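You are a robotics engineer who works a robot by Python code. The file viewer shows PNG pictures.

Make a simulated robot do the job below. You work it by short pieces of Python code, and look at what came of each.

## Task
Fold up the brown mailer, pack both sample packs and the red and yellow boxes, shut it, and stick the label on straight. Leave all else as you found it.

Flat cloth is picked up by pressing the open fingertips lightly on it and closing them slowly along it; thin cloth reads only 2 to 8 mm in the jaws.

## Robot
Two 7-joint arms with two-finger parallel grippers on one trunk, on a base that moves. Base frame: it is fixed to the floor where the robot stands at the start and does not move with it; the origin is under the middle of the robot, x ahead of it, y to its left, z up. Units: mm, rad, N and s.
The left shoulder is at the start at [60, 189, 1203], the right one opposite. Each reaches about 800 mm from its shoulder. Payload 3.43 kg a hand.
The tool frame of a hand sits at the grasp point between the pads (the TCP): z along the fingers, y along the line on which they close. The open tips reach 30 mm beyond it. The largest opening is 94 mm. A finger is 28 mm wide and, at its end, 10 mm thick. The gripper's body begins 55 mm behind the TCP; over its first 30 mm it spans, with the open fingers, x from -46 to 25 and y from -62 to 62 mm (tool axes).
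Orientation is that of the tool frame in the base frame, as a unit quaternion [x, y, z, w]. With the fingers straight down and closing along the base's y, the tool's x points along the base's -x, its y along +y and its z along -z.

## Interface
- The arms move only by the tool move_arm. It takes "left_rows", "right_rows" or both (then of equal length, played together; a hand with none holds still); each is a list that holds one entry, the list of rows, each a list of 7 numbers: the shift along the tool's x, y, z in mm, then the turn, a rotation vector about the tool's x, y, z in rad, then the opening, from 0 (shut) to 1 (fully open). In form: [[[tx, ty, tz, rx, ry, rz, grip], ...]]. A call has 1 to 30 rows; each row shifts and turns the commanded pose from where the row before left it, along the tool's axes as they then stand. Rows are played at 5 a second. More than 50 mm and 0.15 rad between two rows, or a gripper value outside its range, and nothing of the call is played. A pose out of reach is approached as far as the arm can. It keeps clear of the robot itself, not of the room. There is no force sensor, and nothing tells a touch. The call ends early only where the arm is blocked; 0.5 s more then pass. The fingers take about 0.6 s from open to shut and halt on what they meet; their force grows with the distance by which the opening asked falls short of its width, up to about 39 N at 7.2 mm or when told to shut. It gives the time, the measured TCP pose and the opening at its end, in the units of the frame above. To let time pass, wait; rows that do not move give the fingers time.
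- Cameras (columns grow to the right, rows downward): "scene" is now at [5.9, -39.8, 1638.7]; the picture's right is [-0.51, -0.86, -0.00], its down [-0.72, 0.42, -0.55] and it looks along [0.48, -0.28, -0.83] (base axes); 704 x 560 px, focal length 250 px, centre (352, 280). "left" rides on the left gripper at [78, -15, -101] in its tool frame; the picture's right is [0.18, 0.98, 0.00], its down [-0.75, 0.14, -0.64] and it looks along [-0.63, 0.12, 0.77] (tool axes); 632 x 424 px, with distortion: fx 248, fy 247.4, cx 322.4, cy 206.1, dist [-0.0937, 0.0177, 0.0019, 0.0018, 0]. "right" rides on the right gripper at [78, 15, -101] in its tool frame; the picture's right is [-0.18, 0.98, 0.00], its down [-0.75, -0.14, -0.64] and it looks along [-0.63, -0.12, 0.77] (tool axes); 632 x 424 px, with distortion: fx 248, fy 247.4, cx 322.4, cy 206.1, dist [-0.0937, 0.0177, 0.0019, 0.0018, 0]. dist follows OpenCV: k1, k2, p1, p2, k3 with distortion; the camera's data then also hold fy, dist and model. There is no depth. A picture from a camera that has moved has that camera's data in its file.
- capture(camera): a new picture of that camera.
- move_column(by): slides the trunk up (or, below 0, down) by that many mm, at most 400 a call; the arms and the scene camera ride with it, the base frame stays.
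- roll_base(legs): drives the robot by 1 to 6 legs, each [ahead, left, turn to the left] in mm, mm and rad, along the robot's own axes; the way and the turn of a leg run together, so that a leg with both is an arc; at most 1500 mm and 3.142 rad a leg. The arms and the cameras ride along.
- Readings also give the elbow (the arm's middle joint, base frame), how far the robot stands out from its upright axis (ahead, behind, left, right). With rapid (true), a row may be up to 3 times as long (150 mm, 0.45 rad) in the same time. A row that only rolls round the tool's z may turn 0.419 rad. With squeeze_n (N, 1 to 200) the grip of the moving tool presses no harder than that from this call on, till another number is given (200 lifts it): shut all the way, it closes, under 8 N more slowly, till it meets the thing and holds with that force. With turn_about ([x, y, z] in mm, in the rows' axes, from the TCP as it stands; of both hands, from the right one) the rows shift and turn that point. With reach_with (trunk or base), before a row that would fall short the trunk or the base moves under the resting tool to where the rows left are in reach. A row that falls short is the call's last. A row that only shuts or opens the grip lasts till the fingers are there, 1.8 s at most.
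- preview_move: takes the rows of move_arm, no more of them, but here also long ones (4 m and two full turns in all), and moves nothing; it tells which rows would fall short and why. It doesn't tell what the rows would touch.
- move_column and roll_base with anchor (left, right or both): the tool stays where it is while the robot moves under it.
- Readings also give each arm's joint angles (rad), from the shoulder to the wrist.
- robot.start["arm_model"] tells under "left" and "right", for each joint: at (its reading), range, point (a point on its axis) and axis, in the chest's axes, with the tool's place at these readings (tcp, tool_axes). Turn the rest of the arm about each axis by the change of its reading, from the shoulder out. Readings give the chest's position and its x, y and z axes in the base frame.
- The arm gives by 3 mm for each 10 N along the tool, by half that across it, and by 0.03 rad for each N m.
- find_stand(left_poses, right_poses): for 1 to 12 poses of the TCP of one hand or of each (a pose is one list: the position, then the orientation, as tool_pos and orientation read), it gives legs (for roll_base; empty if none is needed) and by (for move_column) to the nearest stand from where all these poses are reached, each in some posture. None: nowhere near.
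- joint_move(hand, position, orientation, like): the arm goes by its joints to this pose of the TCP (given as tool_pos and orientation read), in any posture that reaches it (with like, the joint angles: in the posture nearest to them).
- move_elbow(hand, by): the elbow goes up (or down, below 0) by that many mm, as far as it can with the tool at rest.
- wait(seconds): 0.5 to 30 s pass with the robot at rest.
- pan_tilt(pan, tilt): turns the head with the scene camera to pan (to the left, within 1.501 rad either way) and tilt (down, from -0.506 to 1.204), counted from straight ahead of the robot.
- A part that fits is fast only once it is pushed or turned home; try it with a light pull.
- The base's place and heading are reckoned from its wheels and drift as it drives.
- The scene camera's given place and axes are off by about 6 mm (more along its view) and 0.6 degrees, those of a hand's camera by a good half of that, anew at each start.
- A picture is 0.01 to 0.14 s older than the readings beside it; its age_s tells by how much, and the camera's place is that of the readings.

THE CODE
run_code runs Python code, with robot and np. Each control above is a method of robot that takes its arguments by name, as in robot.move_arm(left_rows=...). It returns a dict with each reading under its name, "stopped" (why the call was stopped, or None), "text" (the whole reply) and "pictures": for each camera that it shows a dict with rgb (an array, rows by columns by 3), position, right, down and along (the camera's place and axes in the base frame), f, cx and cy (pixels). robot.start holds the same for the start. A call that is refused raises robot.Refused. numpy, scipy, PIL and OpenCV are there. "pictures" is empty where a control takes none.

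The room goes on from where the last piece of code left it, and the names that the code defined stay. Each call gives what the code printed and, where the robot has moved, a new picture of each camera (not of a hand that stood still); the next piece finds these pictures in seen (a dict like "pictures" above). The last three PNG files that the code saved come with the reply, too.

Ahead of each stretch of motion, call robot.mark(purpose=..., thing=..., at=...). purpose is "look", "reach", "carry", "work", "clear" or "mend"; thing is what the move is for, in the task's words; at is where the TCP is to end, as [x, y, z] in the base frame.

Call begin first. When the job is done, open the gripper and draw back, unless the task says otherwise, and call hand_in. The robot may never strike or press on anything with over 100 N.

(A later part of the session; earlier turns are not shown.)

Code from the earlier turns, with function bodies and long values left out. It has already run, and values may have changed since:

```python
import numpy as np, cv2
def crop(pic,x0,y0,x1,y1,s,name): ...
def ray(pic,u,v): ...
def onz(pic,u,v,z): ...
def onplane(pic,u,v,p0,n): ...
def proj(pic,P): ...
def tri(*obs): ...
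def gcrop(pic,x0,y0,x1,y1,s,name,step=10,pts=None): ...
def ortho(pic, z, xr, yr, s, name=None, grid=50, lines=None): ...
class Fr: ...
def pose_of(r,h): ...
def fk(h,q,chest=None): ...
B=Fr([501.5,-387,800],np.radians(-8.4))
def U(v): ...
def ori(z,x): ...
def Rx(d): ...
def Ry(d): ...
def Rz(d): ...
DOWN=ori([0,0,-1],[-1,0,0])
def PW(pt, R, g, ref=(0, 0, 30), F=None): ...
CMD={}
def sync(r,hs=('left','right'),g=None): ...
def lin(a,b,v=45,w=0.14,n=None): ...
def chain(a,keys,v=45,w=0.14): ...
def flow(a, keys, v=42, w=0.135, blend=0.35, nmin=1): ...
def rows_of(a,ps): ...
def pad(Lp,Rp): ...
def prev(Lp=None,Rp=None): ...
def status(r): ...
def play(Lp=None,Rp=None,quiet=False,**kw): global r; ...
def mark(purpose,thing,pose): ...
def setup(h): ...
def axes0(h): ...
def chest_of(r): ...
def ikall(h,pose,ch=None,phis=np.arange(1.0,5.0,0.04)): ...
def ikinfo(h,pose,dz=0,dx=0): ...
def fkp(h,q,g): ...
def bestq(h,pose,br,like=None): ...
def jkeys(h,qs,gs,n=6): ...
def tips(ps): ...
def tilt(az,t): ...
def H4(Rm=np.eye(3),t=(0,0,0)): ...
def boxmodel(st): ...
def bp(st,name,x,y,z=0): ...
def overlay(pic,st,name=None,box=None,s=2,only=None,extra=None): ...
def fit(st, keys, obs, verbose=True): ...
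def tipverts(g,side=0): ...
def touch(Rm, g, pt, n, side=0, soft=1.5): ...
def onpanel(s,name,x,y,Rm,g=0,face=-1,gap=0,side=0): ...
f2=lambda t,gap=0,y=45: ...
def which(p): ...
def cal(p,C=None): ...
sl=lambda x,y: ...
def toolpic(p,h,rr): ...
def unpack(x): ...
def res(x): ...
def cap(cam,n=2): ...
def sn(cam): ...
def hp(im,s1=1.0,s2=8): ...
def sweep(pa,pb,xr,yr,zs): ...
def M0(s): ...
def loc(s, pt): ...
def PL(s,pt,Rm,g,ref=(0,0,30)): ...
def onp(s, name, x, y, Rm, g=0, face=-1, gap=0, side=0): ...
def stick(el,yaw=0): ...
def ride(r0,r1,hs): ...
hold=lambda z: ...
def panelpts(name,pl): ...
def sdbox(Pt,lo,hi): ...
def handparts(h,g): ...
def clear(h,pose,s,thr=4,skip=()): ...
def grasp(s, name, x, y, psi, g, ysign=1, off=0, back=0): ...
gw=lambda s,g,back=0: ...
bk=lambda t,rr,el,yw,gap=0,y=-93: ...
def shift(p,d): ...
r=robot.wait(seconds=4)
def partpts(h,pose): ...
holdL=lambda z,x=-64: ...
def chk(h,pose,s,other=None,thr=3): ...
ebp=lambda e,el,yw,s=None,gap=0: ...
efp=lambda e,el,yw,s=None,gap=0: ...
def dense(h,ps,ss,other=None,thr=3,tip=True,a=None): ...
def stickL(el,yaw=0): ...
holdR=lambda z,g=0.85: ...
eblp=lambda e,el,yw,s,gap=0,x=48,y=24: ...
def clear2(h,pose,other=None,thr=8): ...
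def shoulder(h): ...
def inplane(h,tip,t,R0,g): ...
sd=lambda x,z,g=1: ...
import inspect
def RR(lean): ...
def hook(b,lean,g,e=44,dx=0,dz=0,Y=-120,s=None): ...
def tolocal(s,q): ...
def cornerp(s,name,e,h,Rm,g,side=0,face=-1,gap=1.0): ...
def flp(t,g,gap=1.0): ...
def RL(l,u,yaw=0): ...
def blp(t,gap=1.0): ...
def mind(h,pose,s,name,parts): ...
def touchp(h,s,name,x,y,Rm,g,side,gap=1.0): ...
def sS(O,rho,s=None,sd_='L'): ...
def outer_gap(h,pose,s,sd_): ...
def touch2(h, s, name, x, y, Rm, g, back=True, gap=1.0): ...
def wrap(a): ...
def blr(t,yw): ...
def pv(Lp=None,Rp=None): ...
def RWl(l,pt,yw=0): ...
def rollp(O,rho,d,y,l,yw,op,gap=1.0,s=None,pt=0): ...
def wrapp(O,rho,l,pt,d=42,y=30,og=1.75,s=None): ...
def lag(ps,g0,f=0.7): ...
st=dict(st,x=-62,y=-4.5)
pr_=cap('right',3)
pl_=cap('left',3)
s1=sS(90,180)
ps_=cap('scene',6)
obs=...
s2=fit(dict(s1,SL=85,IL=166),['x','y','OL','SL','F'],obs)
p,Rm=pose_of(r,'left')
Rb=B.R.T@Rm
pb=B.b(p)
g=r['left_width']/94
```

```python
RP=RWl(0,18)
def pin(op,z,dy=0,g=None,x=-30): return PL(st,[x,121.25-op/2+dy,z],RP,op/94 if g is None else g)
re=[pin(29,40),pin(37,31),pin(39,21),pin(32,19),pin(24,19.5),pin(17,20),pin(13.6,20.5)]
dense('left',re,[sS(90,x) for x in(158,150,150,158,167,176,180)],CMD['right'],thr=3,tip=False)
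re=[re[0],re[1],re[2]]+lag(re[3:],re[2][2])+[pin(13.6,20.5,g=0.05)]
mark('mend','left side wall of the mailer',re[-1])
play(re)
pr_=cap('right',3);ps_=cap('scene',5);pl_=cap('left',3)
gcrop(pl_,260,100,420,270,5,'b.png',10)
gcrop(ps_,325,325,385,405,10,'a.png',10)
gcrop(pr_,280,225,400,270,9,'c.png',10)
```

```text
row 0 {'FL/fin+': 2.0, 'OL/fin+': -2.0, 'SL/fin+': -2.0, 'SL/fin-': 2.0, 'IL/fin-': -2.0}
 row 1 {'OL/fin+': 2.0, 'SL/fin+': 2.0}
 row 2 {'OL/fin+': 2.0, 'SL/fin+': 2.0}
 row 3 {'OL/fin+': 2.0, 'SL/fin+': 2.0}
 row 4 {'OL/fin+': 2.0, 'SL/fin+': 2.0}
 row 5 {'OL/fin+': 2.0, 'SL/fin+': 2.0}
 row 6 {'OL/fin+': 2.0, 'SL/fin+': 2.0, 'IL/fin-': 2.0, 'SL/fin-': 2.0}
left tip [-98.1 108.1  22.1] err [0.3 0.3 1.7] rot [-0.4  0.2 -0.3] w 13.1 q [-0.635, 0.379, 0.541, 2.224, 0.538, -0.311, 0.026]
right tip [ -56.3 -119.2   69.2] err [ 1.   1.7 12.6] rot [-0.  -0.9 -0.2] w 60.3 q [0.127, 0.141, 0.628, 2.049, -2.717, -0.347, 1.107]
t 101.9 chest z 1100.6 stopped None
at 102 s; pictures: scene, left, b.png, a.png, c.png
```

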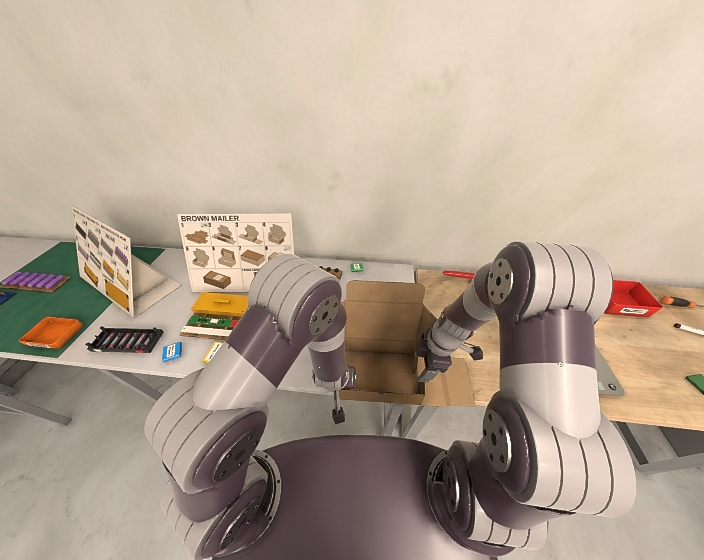

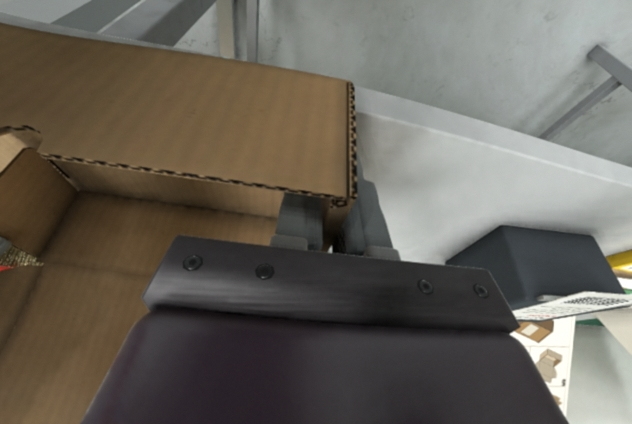

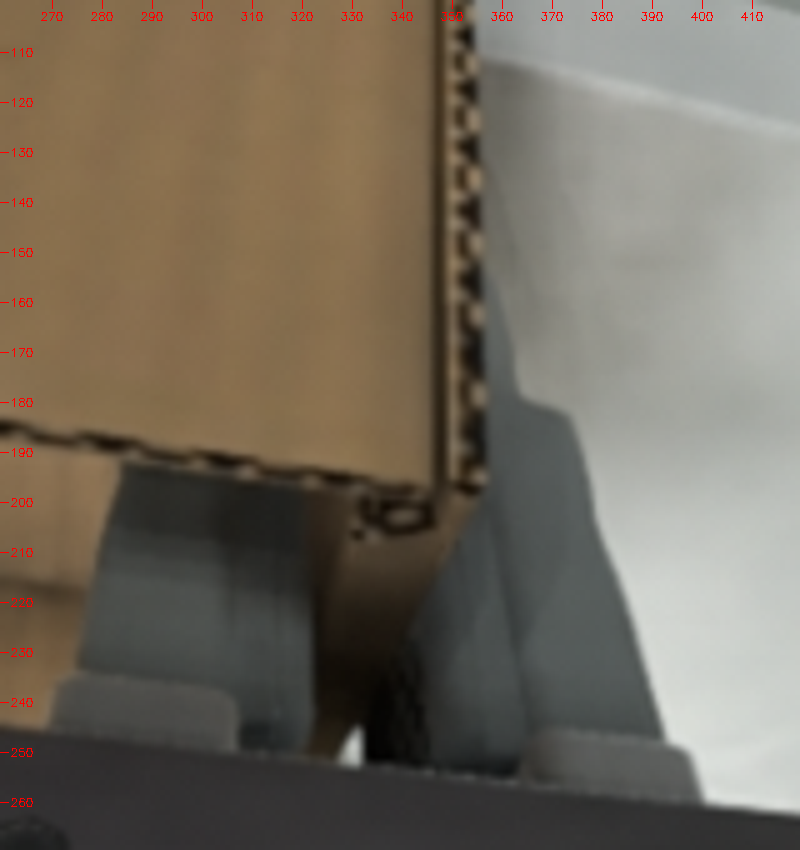

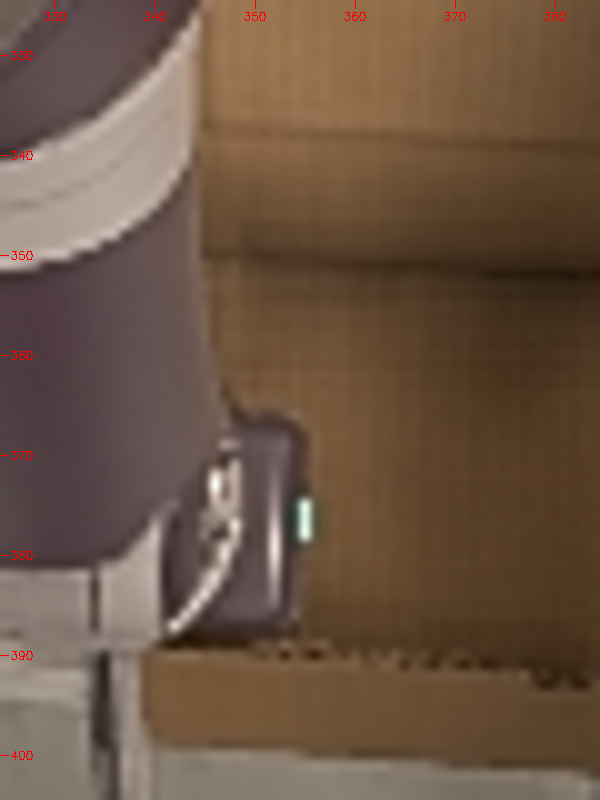

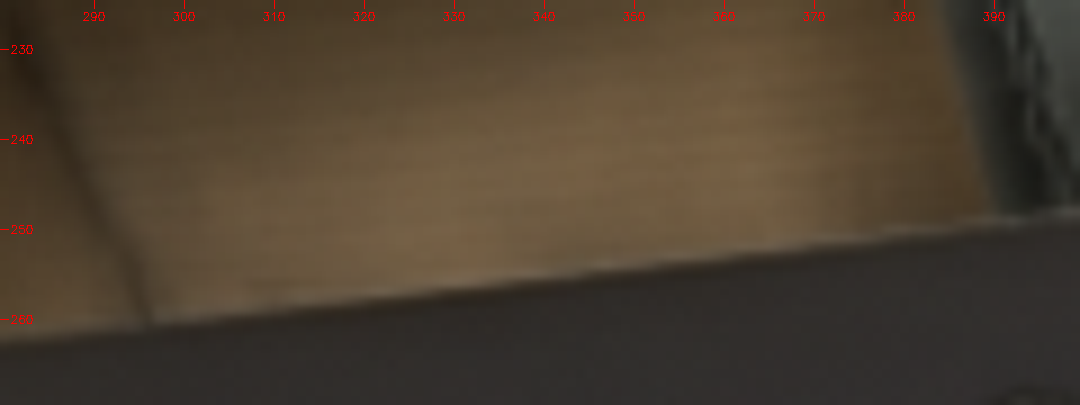

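```python
dn=[pin(13.6,20.5,g=0),pin(13.6,16,g=0),pin(13.6,12,g=0)]
mark('work','left side wall of the mailer',dn[-1])
play(dn,squeeze_n=12);print(r['text'][:260])
pr_=cap('right',3);ps_=cap('scene',5);pl_=cap('left',3)
gcrop(pl_,260,100,420,270,5,'b.png',10)
```

```text
left tip [-98.5 108.5  17.3] err [-0.3  0.5  5.3] rot [-0.  -0.2 -0.3] w 13.7 q [-0.641, 0.394, 0.552, 2.215, 0.538, -0.333, 0.031]
right tip [ -56.3 -119.2   69.2] err [ 1.   1.7 12.6] rot [-0.  -0.9 -0.2] w 60.3 q [0.127, 0.143, 0.628, 2.047, -2.717, -0.347, 1.107]
t 102.9 chest z 1100.8 stopped None
time: 102.9
left_tool_pos: [410.6, -264.3, 845.8]
left_orientation: [0.048, 0.986, -0.008, 0.158]
left_width: 13.7
left_joint angles: [-0.641, 0.394, 0.552, 2.215, 0.538, -0.333, 0.031]
left_elbow: [327.4, -239.9, 1312.4]
right_tool_pos: [427.6, -500.8, 898.9]
at 103 s; pictures: scene, left, b.png
```

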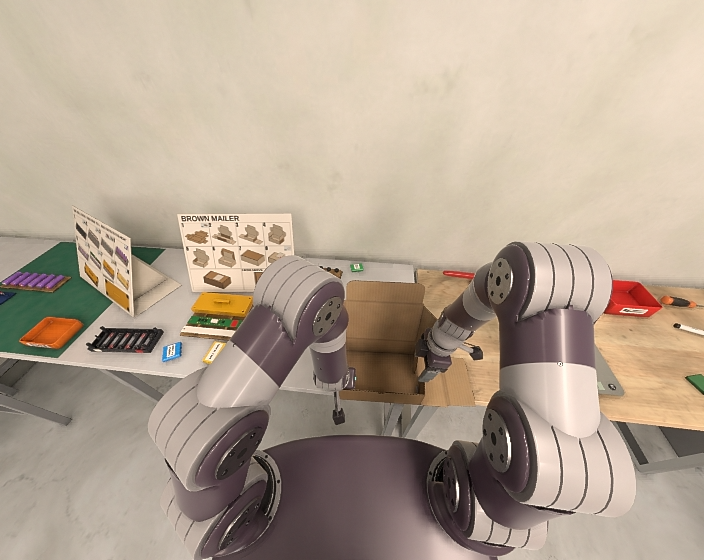

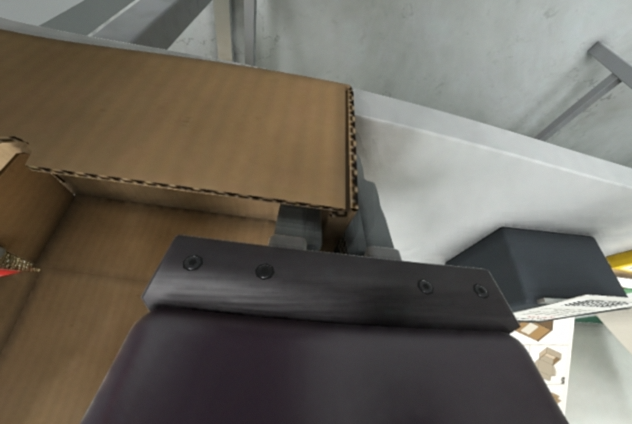

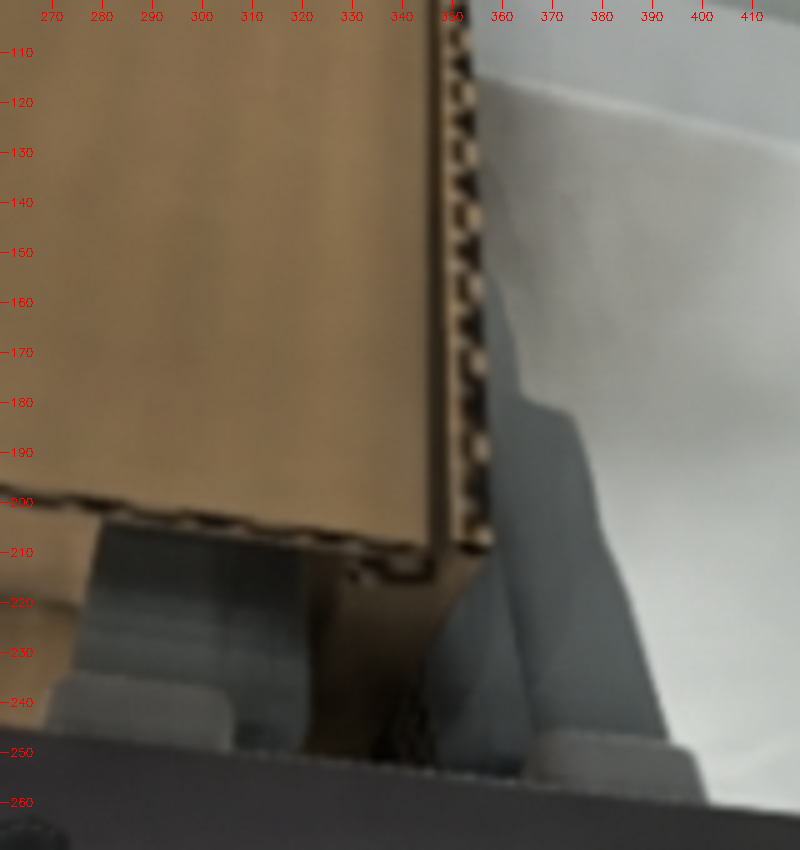

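```python
ortho(B.pic(ps_),-21,(-220,120),(-420,-80),3,'a.png',20)
st=dict(st,OL=90,IL=180,FL=90,BL=90,B=87,F=88,BR=85,FR=83)
# wing push
sW=dict(st,WR=-7,D=-9)
def wingp(W,D,Y,g=0.45,z=84):
    s=dict(st,WR=W,D=D);p0=PL(st,[0,Y,z],RR(10),g);t=0.
    while True:
        d=mind('right',shift(p0,Rz(st['yaw'])@[t,0,0]),s,'WR',['tip-','fin-','body'])-1
        if d<0.1: break
        t+=max(0.1,0.9*d)
    return shift(p0,Rz(st['yaw'])@[t,0,0])
for W,D,Y,g in((50,-4,-120,0.62),(38,-7,-132,0.55),(22,-8,-146,0.5),(8,-9,-154,0.45),(-7,-9,-157,0.45)):
    p=wingp(W,D,Y,g);print(W,np.round(tolocal(st,tips([p])[0]),1),clear('right',p,dict(st,WR=W,D=D),5))
print(np.round(tolocal(st,tips([CMD['right']])[0]),1))
```

```text
50 [   0. -120.   84.] ['WR/fin- -2', 'WR/body -8']
38 [   4.2 -132.    84. ] ['WR/body 1']
22 [  21.4 -146.    84. ] ['WR/body 1']
8 [  38.7 -154.    84. ] ['WR/body 1']
-7 [  53.7 -157.    84. ] ['WR/tip- 5', 'WR/fin- 5', 'WR/body 2']
[  -2.1 -116.4   56.6]
at 103 s; pictures: a.png
```

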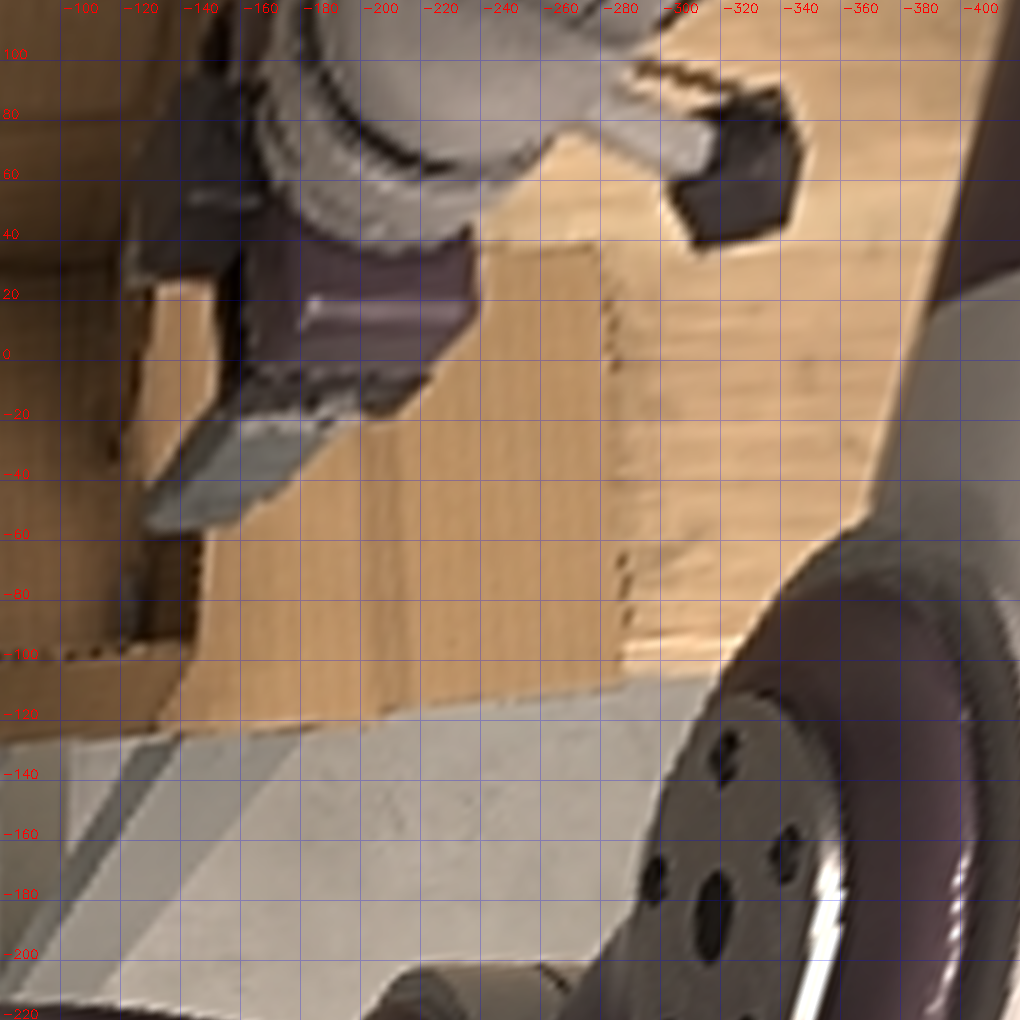

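```python
wp=[shift(CMD['right'],(-1,-2,24))]+[wingp(W,D,Y,0.67) for W,D,Y in((36,-7,-133),(20,-8,-147),(6,-9,-155),(-8,-9,-157))]
for p in wp: print(np.round(tolocal(st,tips([p])[0]),1))
print(clear('right',wp[-1],dict(st,WR=-8,D=-9),5))
t=pv(None,wp);print(t)
if 'every row' in t:
    mark('mend','right wing of the mailer lid (folded too early)',wp[-1])
    play([pin(13.6,14.5,g=0)],None,squeeze_n=200,quiet=True)
    play(None,wp)
    pr_=cap('right',3);ps_=cap('scene',4)
    s1=dict(st,WR=-8,D=-9)
    overlay(pr_,s1,'c.png',(0,0,632,424),1.7)
    overlay(ps_,s1,'a.png',(270,220,500,440),4.3)
```

```text
[  -3.2 -118.4   80.6]
[   5.9 -133.    84. ]
[  23.2 -147.    84. ]
[  35.9 -155.    84. ]
[  47.5 -157.    84. ]
['WR/tip- 2', 'WR/fin- 1']
every row is in reach
left tip [-96.8 108.2  17.9] err [1.3 0.  3.4] rot [ 0.  -0.2  0.1] w 12.9 q [-0.642, 0.389, 0.557, 2.218, 0.538, -0.337, 0.042]
right tip [  -3.9 -158.2   84.5] err [2.  0.6 0.6] rot [-0.2 -0.1 -0.4] w 62.4 q [0.26, 0.262, 0.522, 1.892, -2.798, -0.524, 1.08]
t 105.5 chest z 1100.4 stopped None
at 106 s; pictures: scene, right, c.png, a.png
```

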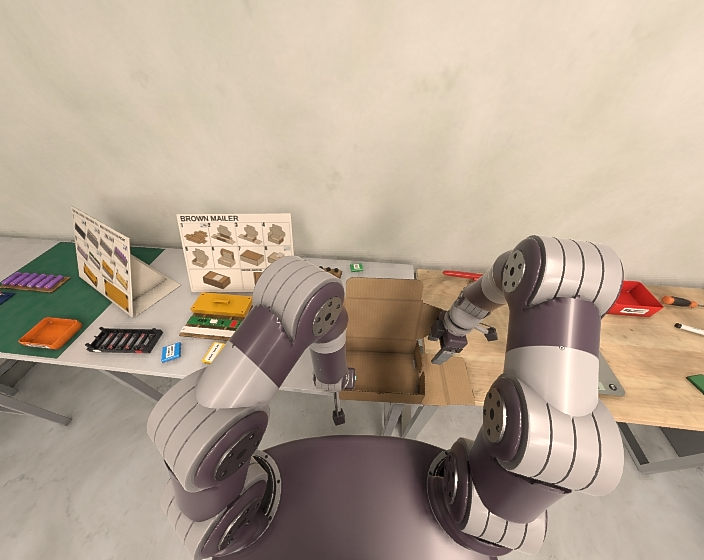

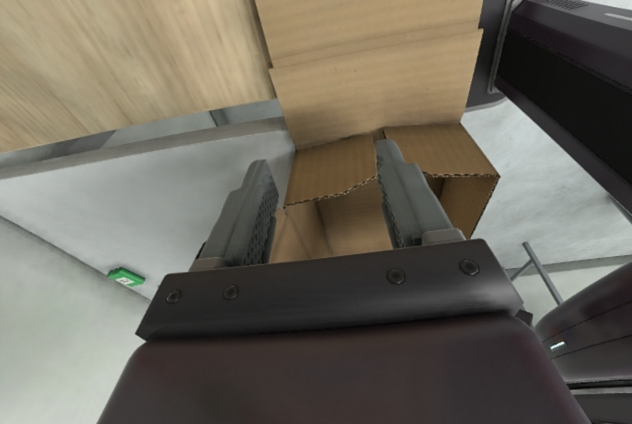

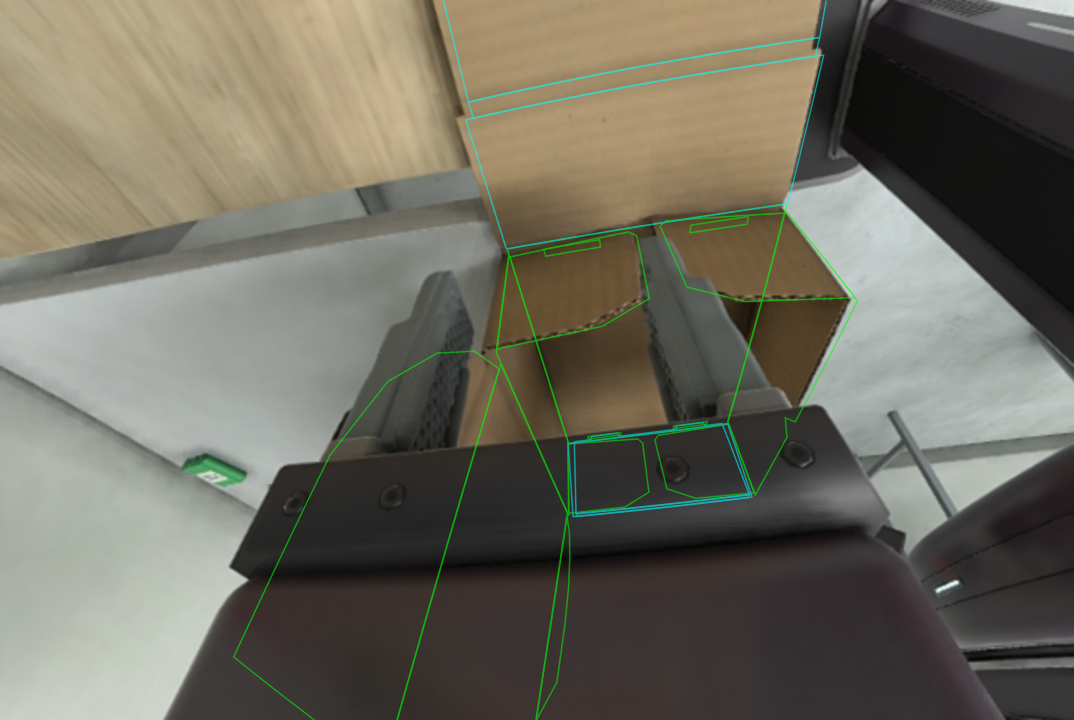

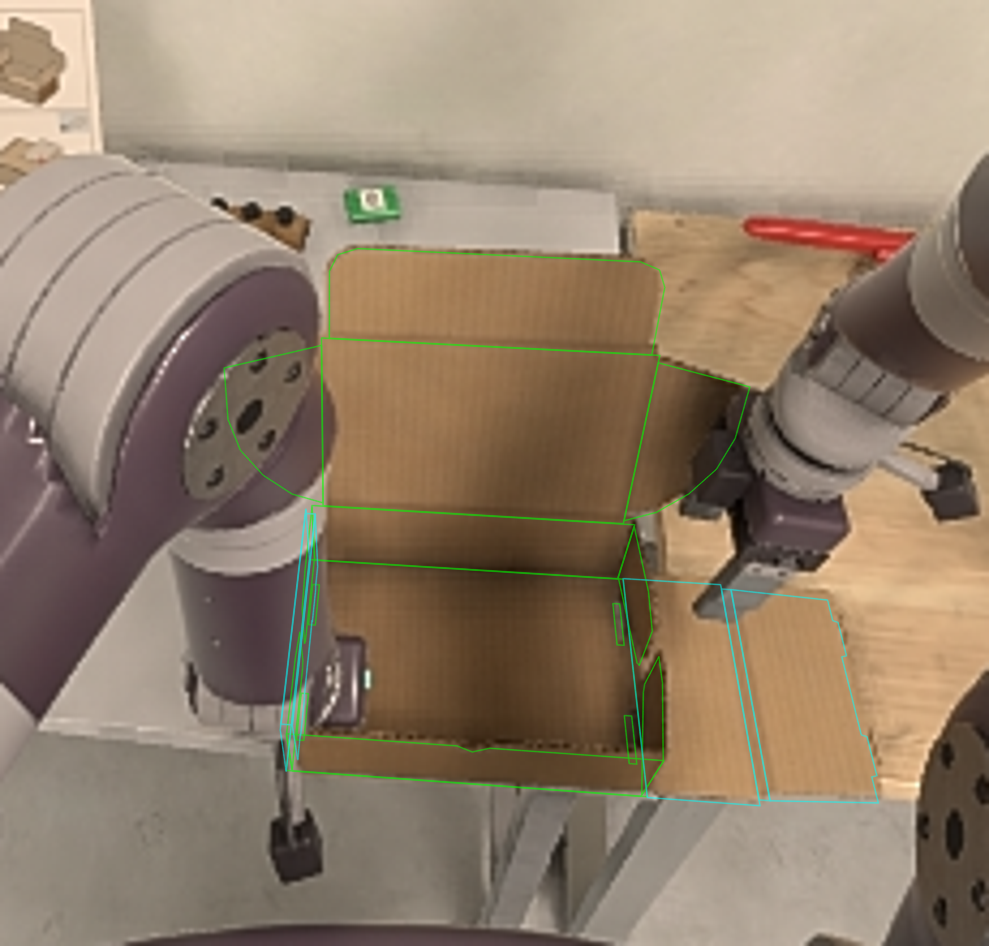

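```python
st=dict(st,x=-60.5,y=-5.3,yaw=3.3,WR=6,D=-6,B=87,F=88,BR=85,FR=84)
def RWr(l,pt,yw=0,u=1): return Rz(-yw)@Rx(l)@Ry(-pt)@Rz(90-90*u)@DOWN
def rollr(O,rho,d,y,l,yw,op,gap=1.0,s=None,pt=0): return touch2('right',sS(O,rho,s,'R'),'IR',d,y,RWr(l,pt,yw),op/94,O+rho<180-l,gap)
def wrapr(O,rho,l,pt,d,y=20,og=1.75,s=None):
    lo,hi=8,93
    for _ in range(9):
        m=(lo+hi)/2;p=rollr(O,rho,d,y,l,0,m,gap=1.75,s=s,pt=pt);S_=sS(O,rho,s,'R')
        M=boxmodel(S_)['OR'][0];V=tipverts(m/94,-1)@(B.R.T@p[1]).T+B.b(p[0]);dd=-((V-M[:3,3])@M[:3,2]).max()-1.5
        if dd>og: hi=m
        else: lo=m
    return p
tabr=[(0,0,60,-68,38,5,0),(7,4,59,-68,38,5,0),(16,8,57,-62,38,4,0),(26,12,54,-48,38,3,0),(38,15,52,-31,38,2,6),(51,18,52,-14,38,0,22),(64,21,52,2,38,0,42),(77,24,52,14,38,0,58),(88,30,53,20,37,0,68)]
upr=[rollr(*t) for t in tabr];uprs=[sS(t[0],t[1],None,'R') for t in tabr]
pre=shift(upr[0],Rz(-5)@np.array([0,-14,0]));abv=shift(pre,(-3,-17,44))
k=[PL(st,[5,-175,88],RWr(14,0,0,0.15),0.5),PL(st,[-45,-260,66],RWr(30,0,3,0.75),0.1),abv]
way=flow(CMD['right'],k,blend=0.3)
dense('right',way+[shift(pre,(0,-1,0))],st,CMD['left'],thr=7)
print(np.round(tips(way+upr)))
dense('right',upr,uprs,CMD['left'],a=pre,thr=6,tip=False)
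for p in (pre,upr[0],upr[1]):
    Q=np.vstack(list(partpts('right',p).values()));Q=Q[Q[:,2]<-17];print(np.round(tips([p])[0]),Q[:,0].max() if len(Q) else None)
print(pv(None,way+[pre]+upr))
t1=[(90,42,55,20,35,0,74),(90,56,57,20,32,0,76)]
w1=[rollr(*t,pt=p_) for t,p_ in zip(t1,(0,1))]
tw=[(90,70,29,2,49),(90,84,26,4,51),(90,98,22,6,52),(90,112,18,9,53),(90,126,13,12,54),(90,139,8,14,55),(90,150,3,16,55)]
w2=[wrapr(O,rho,l,pt,d,og=og) for (O,rho,l,pt,d),og in zip(tw,(8,4,2.5,2,2,2,2))]
ss=[sS(t[0],t[1],None,'R') for t in t1+tw]
for p in w1+w2: print(np.round(tolocal(st,tips([p])[0]),1),'open %.1f'%(p[2]*94))
dense('right',w1+w2,ss,CMD['left'],a=upr[-1],thr=3,tip=False)
def pinr(op,z,dy=0,g=None,x=20,pt=16): return PL(st,[x,-(121.25-op/2)+dy,z],RWr(0,pt),op/94 if g is None else g)
print(pv(None,way+[pre]+upr+w1+w2+[pinr(13.6,20)]))
for p in (upr[0],upr[4],upr[-1],w2[2],w2[4],w2[-1],pinr(13.6,20)): ikinfo('right',p)
```

```text
row 0 {'WR/tip-': -1.0, 'WR/fin-': -4.0, 'WR/body': -3.0}
 row 13 {'bench/tip-': -6.0, 'bench/tip+': 0.0}
[[ -27. -170.   86.]
 [ -45. -181.   87.]
 [ -52. -192.   85.]
 [ -59. -204.   82.]
 [ -65. -215.   79.]
 [ -70. -226.   76.]
 [ -76. -237.   73.]
 [ -82. -249.   71.]
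 [ -87. -260.   68.]
 [ -94. -271.   61.]
 [-102. -282.   49.]
 [-110. -293.   36.]
 [-118. -304.   23.]
 [-114. -273.  -21.]
 [-114. -273.    4.]
 [-108. -266.   31.]
 [ -95. -251.   58.]
 [ -79. -230.   83.]
 [ -63. -210.   99.]
 [ -48. -187.  106.]
 [ -37. -161.  106.]
 [ -33. -135.  102.]]
 row 0 {'bench/tip+': 0.0, 'bench/tip-': -6.0}
 row 1 {'bench/tip-': 1.0}
 row 4 {'IR/fin+': 5.0}
 row 5 {'IR/fin+': 6.0}
[-115. -287.  -21.] -104.04039507220189
[-114. -273.  -21.] -102.82021467373468
[-114. -273.    4.] None
every row is in reach
[  20.  -118.7   95.9] open 74.0
[  20.  -109.3   88.7] open 76.0
[ 20.  -98.5  83.2] open 66.9
[ 20.  -93.4  73.2] open 67.6
[ 20.  -91.5  62.6] open 66.6
[ 20.  -91.7  52. ] open 63.9
[ 20.  -93.7  42.3] open 58.3
[ 20.  -96.9  34. ] open 50.7
[  20.  -100.7   28.9] open 42.0
every row is in reach
   A margin 0.25 [ 1.02  1.01  0.06  2.01  0.66  0.71 -1.51] phi 2.80..3.08
   B margin 0.38 [ 1.02  1.01  0.06  2.01 -2.48 -0.71  1.63] phi 2.64..3.08
   A margin 0.07 [ 0.84  0.57  0.27  2.01  0.63  0.89 -1.28] phi 2.76..2.84
   B margin 0.35 [ 0.84  0.57  0.27  2.01 -2.52 -0.89  1.86] phi 2.40..2.84
   A margin 0.12 [ 0.51  0.48  0.28  2.04  0.82  0.84 -1.15] phi 2.64..2.80
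   B margin 0.53 [ 0.51  0.48  0.28  2.04 -2.32 -0.84  1.99] phi 2.36..2.80
   A margin 0.51 [ 0.24  0.2   0.68  2.    1.09  0.45 -1.19] phi 2.60..3.00
   B margin 0.51 [ 0.24  0.2   0.68  2.   -2.05 -0.45  1.95] phi 2.60..3.00
   A margin 0.46 [ 0.12  0.21  0.68  2.11  1.82  0.24 -1.84] phi 2.72..3.12
   B margin 0.46 [ 0.12  0.21  0.68  2.11 -1.32 -0.24  1.3 ] phi 2.72..3.12
   A margin 0.17 [-0.01 -0.15  1.2   1.83  2.21  0.04 -2.13] phi 2.80..2.92
   B margin 0.46 [-0.01  0.15  0.82  2.07 -0.16 -0.18  0.24] phi 2.80..3.20
   A margin 0.15 [-0.   -0.16  1.27  1.77 -2.3   0.03  2.36] phi 2.80..2.92
   B margin 0.48 [-0.    0.2   0.8   2.08  0.09 -0.22 -0.02] phi 2.80..3.24
at 106 s; pictures: scene
```

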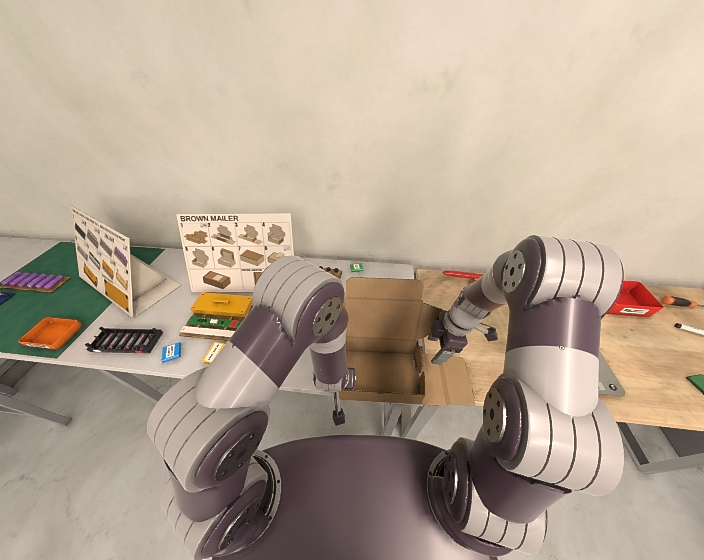

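```python
mark('reach','right side wall of the mailer',upr[0])
play(None,way)
pr_=cap('right',3);ps_=cap('scene',4)
overlay(pr_,st,'c.png',(0,0,632,424),1.7,extra=[[(-95,-200,-21),(-95,-300,-21),(-95,-400,-21),(-95,-300,-21)]])
overlay(ps_,st,'a.png',(270,220,520,440),4)
```

```text
left tip [-97.  107.6  17.8] err [ 1.2 -0.4  3.3] rot [-0.1 -0.1 -0.3] w 12.9 q [-0.639, 0.387, 0.559, 2.217, 0.527, -0.333, 0.042]
right tip [-118.5 -304.1   24.7] err [-0.5  0.3  1.7] rot [-0.4  0.1 -0.2] w 0.1 q [1.077, 0.66, 0.464, 1.752, -2.642, -0.88, 1.777]
t 109.2 chest z 1099.8 stopped None
at 109 s; pictures: scene, right, c.png, a.png
```

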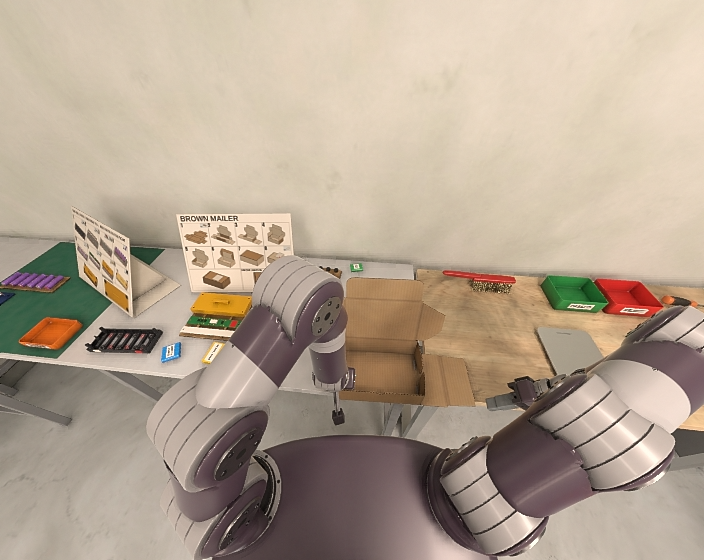

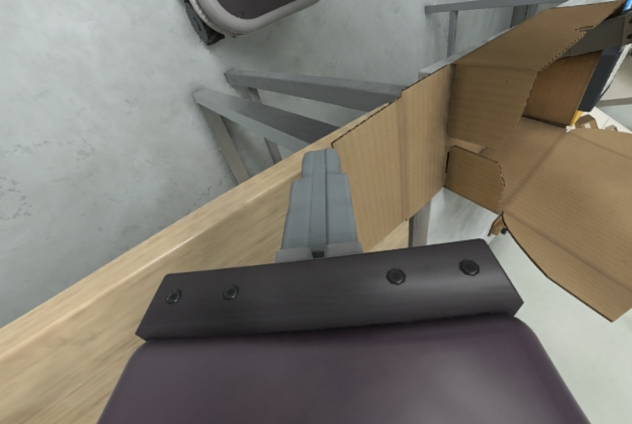

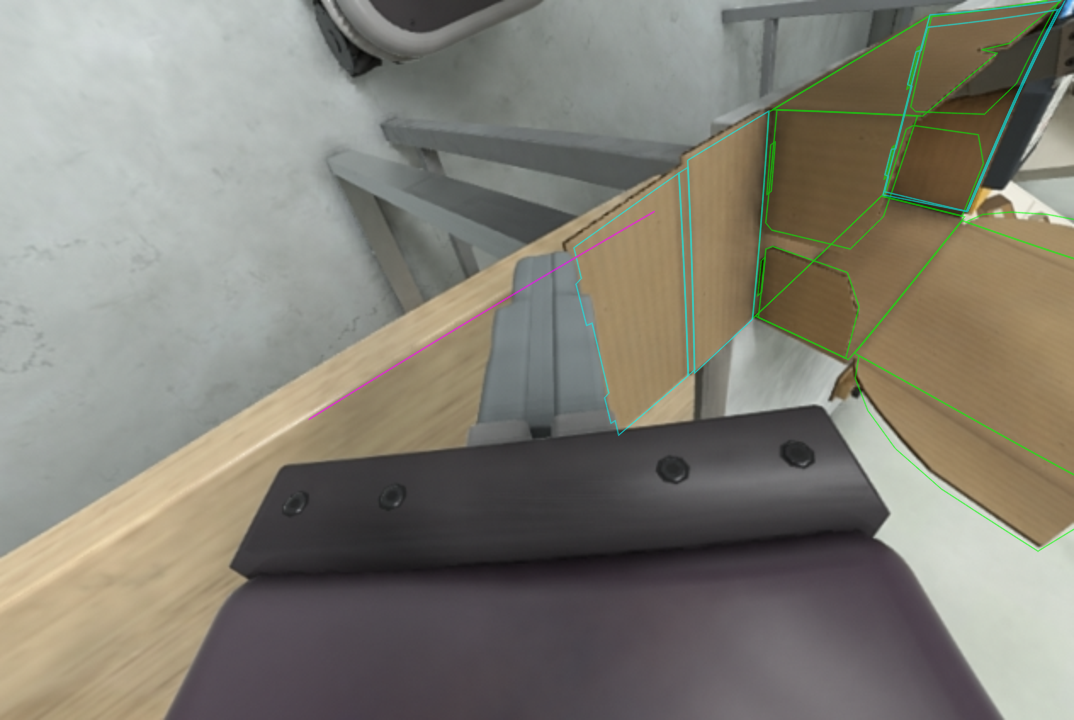

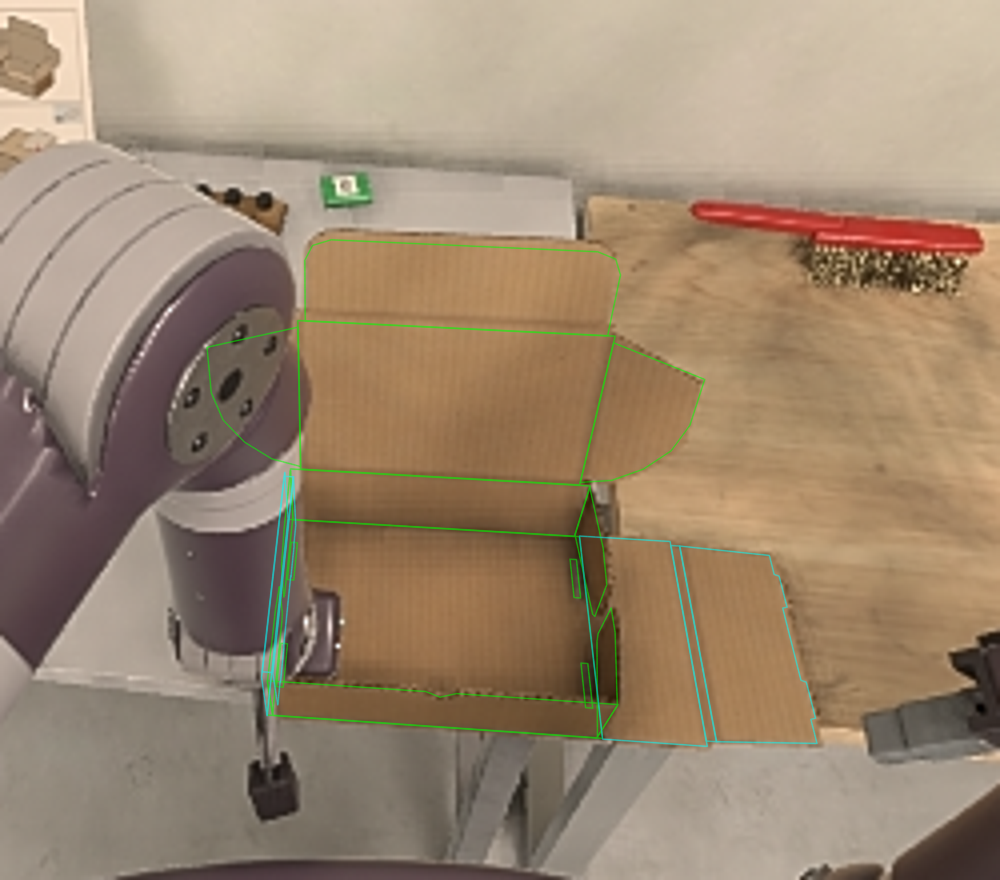

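```python
obs=[(pr_,'IR',(69.5,-70,1.5),(332,145)),(pr_,'OR',(72,-77,1.5),(402,92)),(pr_,'OR',(72,77,1.5),(408,221)),(pr_,'OR',(0,77,1.5),(444.5,186)),(pr_,'WR',(64,123,0),(612,321)),(pr_,'WR',(57,50,0),(549,277.5)),
 (ps_,'WR',(64,123,0),(446,314.5)),(ps_,'D',(152,-106,0),(422.7,302.3)),(ps_,'IR',(69.5,-70,0),(474.3,405.3)),(ps_,'IR',(69.5,70,0),(463.3,358.8))]
s2=fit(dict(st,OR=0),['x','y','OR','WR','D','B'],obs)
for O,rho in((51,18),(64,21),(77,24),(88,30),(90,42)):
    s=sS(O,rho,s2,'R');M,pl=boxmodel(s)['IR'];Q=panelpts('IR',pl)@M[:3,:2].T+M[:3,3];M2,pl2=boxmodel(s)['WR'];Q2=panelpts('WR',pl2)@M2[:3,:2].T+M2[:3,3]
    print(O,np.sqrt(((Q[:,None]-Q2[None])**2).sum(-1)).min())
```

```text
{'x': -64.6, 'y': -12.2, 'OR': 1.0, 'WR': 37.0, 'D': -22.1, 'B': 84.1} res [  0.5   0.9  -0.6   0.   -1.6  -0.2  -4.    1.9  -0.6   5.3  -6.7 -17.   -2.9  -4.2  -0.3  -8.    2.7   1.6   1.3   0.6]
51 40.04395077122773
64 8.517710965184548
77 3.269285753099843
88 6.459944494486522
90 7.673861635279948
at 109 s; pictures: none, as the robot has not moved
```

```python
gcrop(pr_,420,120,632,340,4.5,'c.png',20)
gcrop(ps_,400,270,490,370,10,'a.png',10)
pb_=B.pic(pr_)
for n,q in (('WR',(64,123,0)),('WR',(64,78,0)),('WR',(57,50,0)),('WR',(42,27,0)),('WR',(0,3,0)),('WR',(0,146,0))): print(q,proj(pb_,bp(st,n,*q))[0],proj(B.pic(ps_),bp(st,n,*q))[0])
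```

```text
(64, 123, 0) [610.1 323.7] [445.7 314.4]
(64, 78, 0) [553.3 287.1] [442.  325.8]
(57, 50, 0) [526.2 263.4] [437.3 332.2]
(42, 27, 0) [509.9 241. ] [430.4 336.8]
(0, 3, 0) [504.8 208.7] [414.6 340.1]
(0, 146, 0) [660.2 293.9] [422.9 305.2]
at 109 s; pictures: c.png, a.png
```

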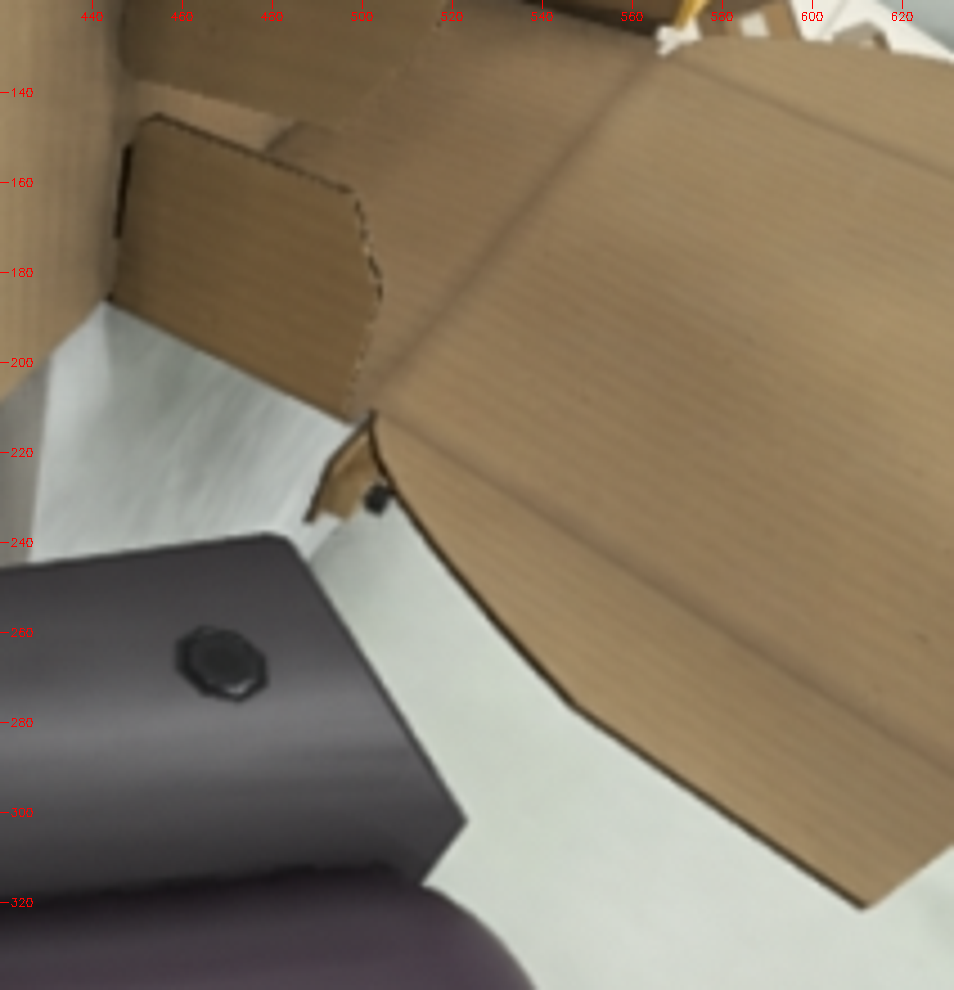

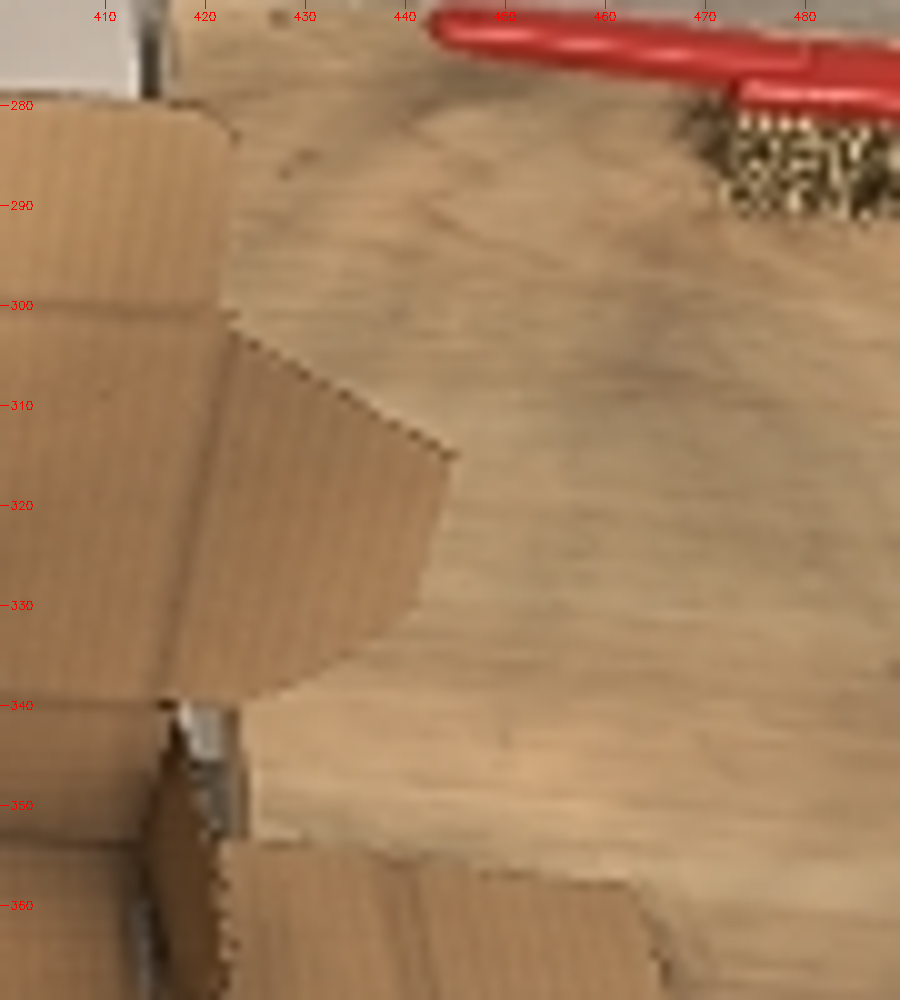

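```python
obs=[(pr_,'IR',(69.5,-70,1.5),(332,145)),(pr_,'OR',(72,-77,1.5),(402,92)),(pr_,'OR',(72,77,1.5),(408,221)),(pr_,'OR',(0,77,1.5),(443,186)),(pr_,'WR',(64,123,0),(611,321)),(pr_,'WR',(0,3,0),(502.5,211)),
 (pr_,'BR',(0,70,-1.5),(497.5,213)),(pr_,'BR',(71,55,-1.5),(498,162.5)),(pr_,'BR',(71,7,-1.5),(455,145.5)),
 (ps_,'WR',(64,123,0),(445.3,315)),(ps_,'D',(152,-106,0),(422.5,301.5)),(ps_,'IR',(69.5,70,0),(463,358))]
s2=fit(dict(st,OR=0),['x','y','OR','WR','D','B','BR'],obs)
for O,rho in((51,18),(64,21),(77,24),(88,30),(90,42)):
    s=sS(O,rho,s2,'R');M,pl=boxmodel(s)['IR'];Q=panelpts('IR',pl)@M[:3,:2].T+M[:3,3];M2,pl2=boxmodel(s)['WR'];Q2=panelpts('WR',pl2)@M2[:3,:2].T+M2[:3,3]
    print(O,np.sqrt(((Q[:,None]-Q2[None])**2).sum(-1)).min())
```

```text
{'x': -61.3, 'y': -6.5, 'OR': -1.7, 'WR': 13.6, 'D': -6.9, 'B': 85.2, 'BR': 85.1} res [ 1.2 -1.   0.5  1.2 -0.9 -2.2 -0.3  1.7  1.2  2.7  1.3 -0.9 -2.  -0.7  0.8  0.2 -0.3  0.3  0.4 -0.5  0.7 -0.1 -1.2  1.3]
51 28.6592423769943
64 7.564124241428053
77 6.2964878315710235
88 7.575723160149618
90 7.965768699185225
at 109 s; pictures: none, as the robot has not moved
```

```python
st=dict(st,x=-61.0,y=-6.0,WR=13.6,D=-7,B=85.5)
tabr[0]=(-1.7,0,60,-68,38,5,0)
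upr=[rollr(*t) for t in tabr];uprs=[sS(t[0],t[1],None,'R') for t in tabr]
pre=shift(upr[0],Rz(-5)@np.array([0,-16,0]))
print(np.round(tips([pre]+upr[:2])))
dn=lin(CMD['right'],pre,n=2)
mark('work','right side wall of the mailer',upr[-1])
play(None,dn+lag(upr,0))
pr_=cap('right',3);ps_=cap('scene',4)
s1=uprs[-1]
overlay(pr_,s1,'c.png',(0,0,632,424),1.7)
overlay(ps_,s1,'a.png',(270,220,520,440),4)
```

```text
[[-116. -289.  -26.]
 [-114. -273.  -26.]
 [-114. -274.    4.]]
left tip [-96.4 108.   17.8] err [ 1.9 -0.2  3.3] rot [-0.   0.   0.4] w 13.0 q [-0.642, 0.393, 0.552, 2.217, 0.546, -0.33, 0.037]
right tip [ -34.2 -136.4  102.6] err [-0.7 -0.5  0.7] rot [-0.5  0.1 -0.2] w 67.5 q [0.508, 0.387, 0.421, 1.962, -2.346, -0.855, 2.023]
t 111.9 chest z 1099.6 stopped None
at 112 s; pictures: scene, right, c.png, a.png
```

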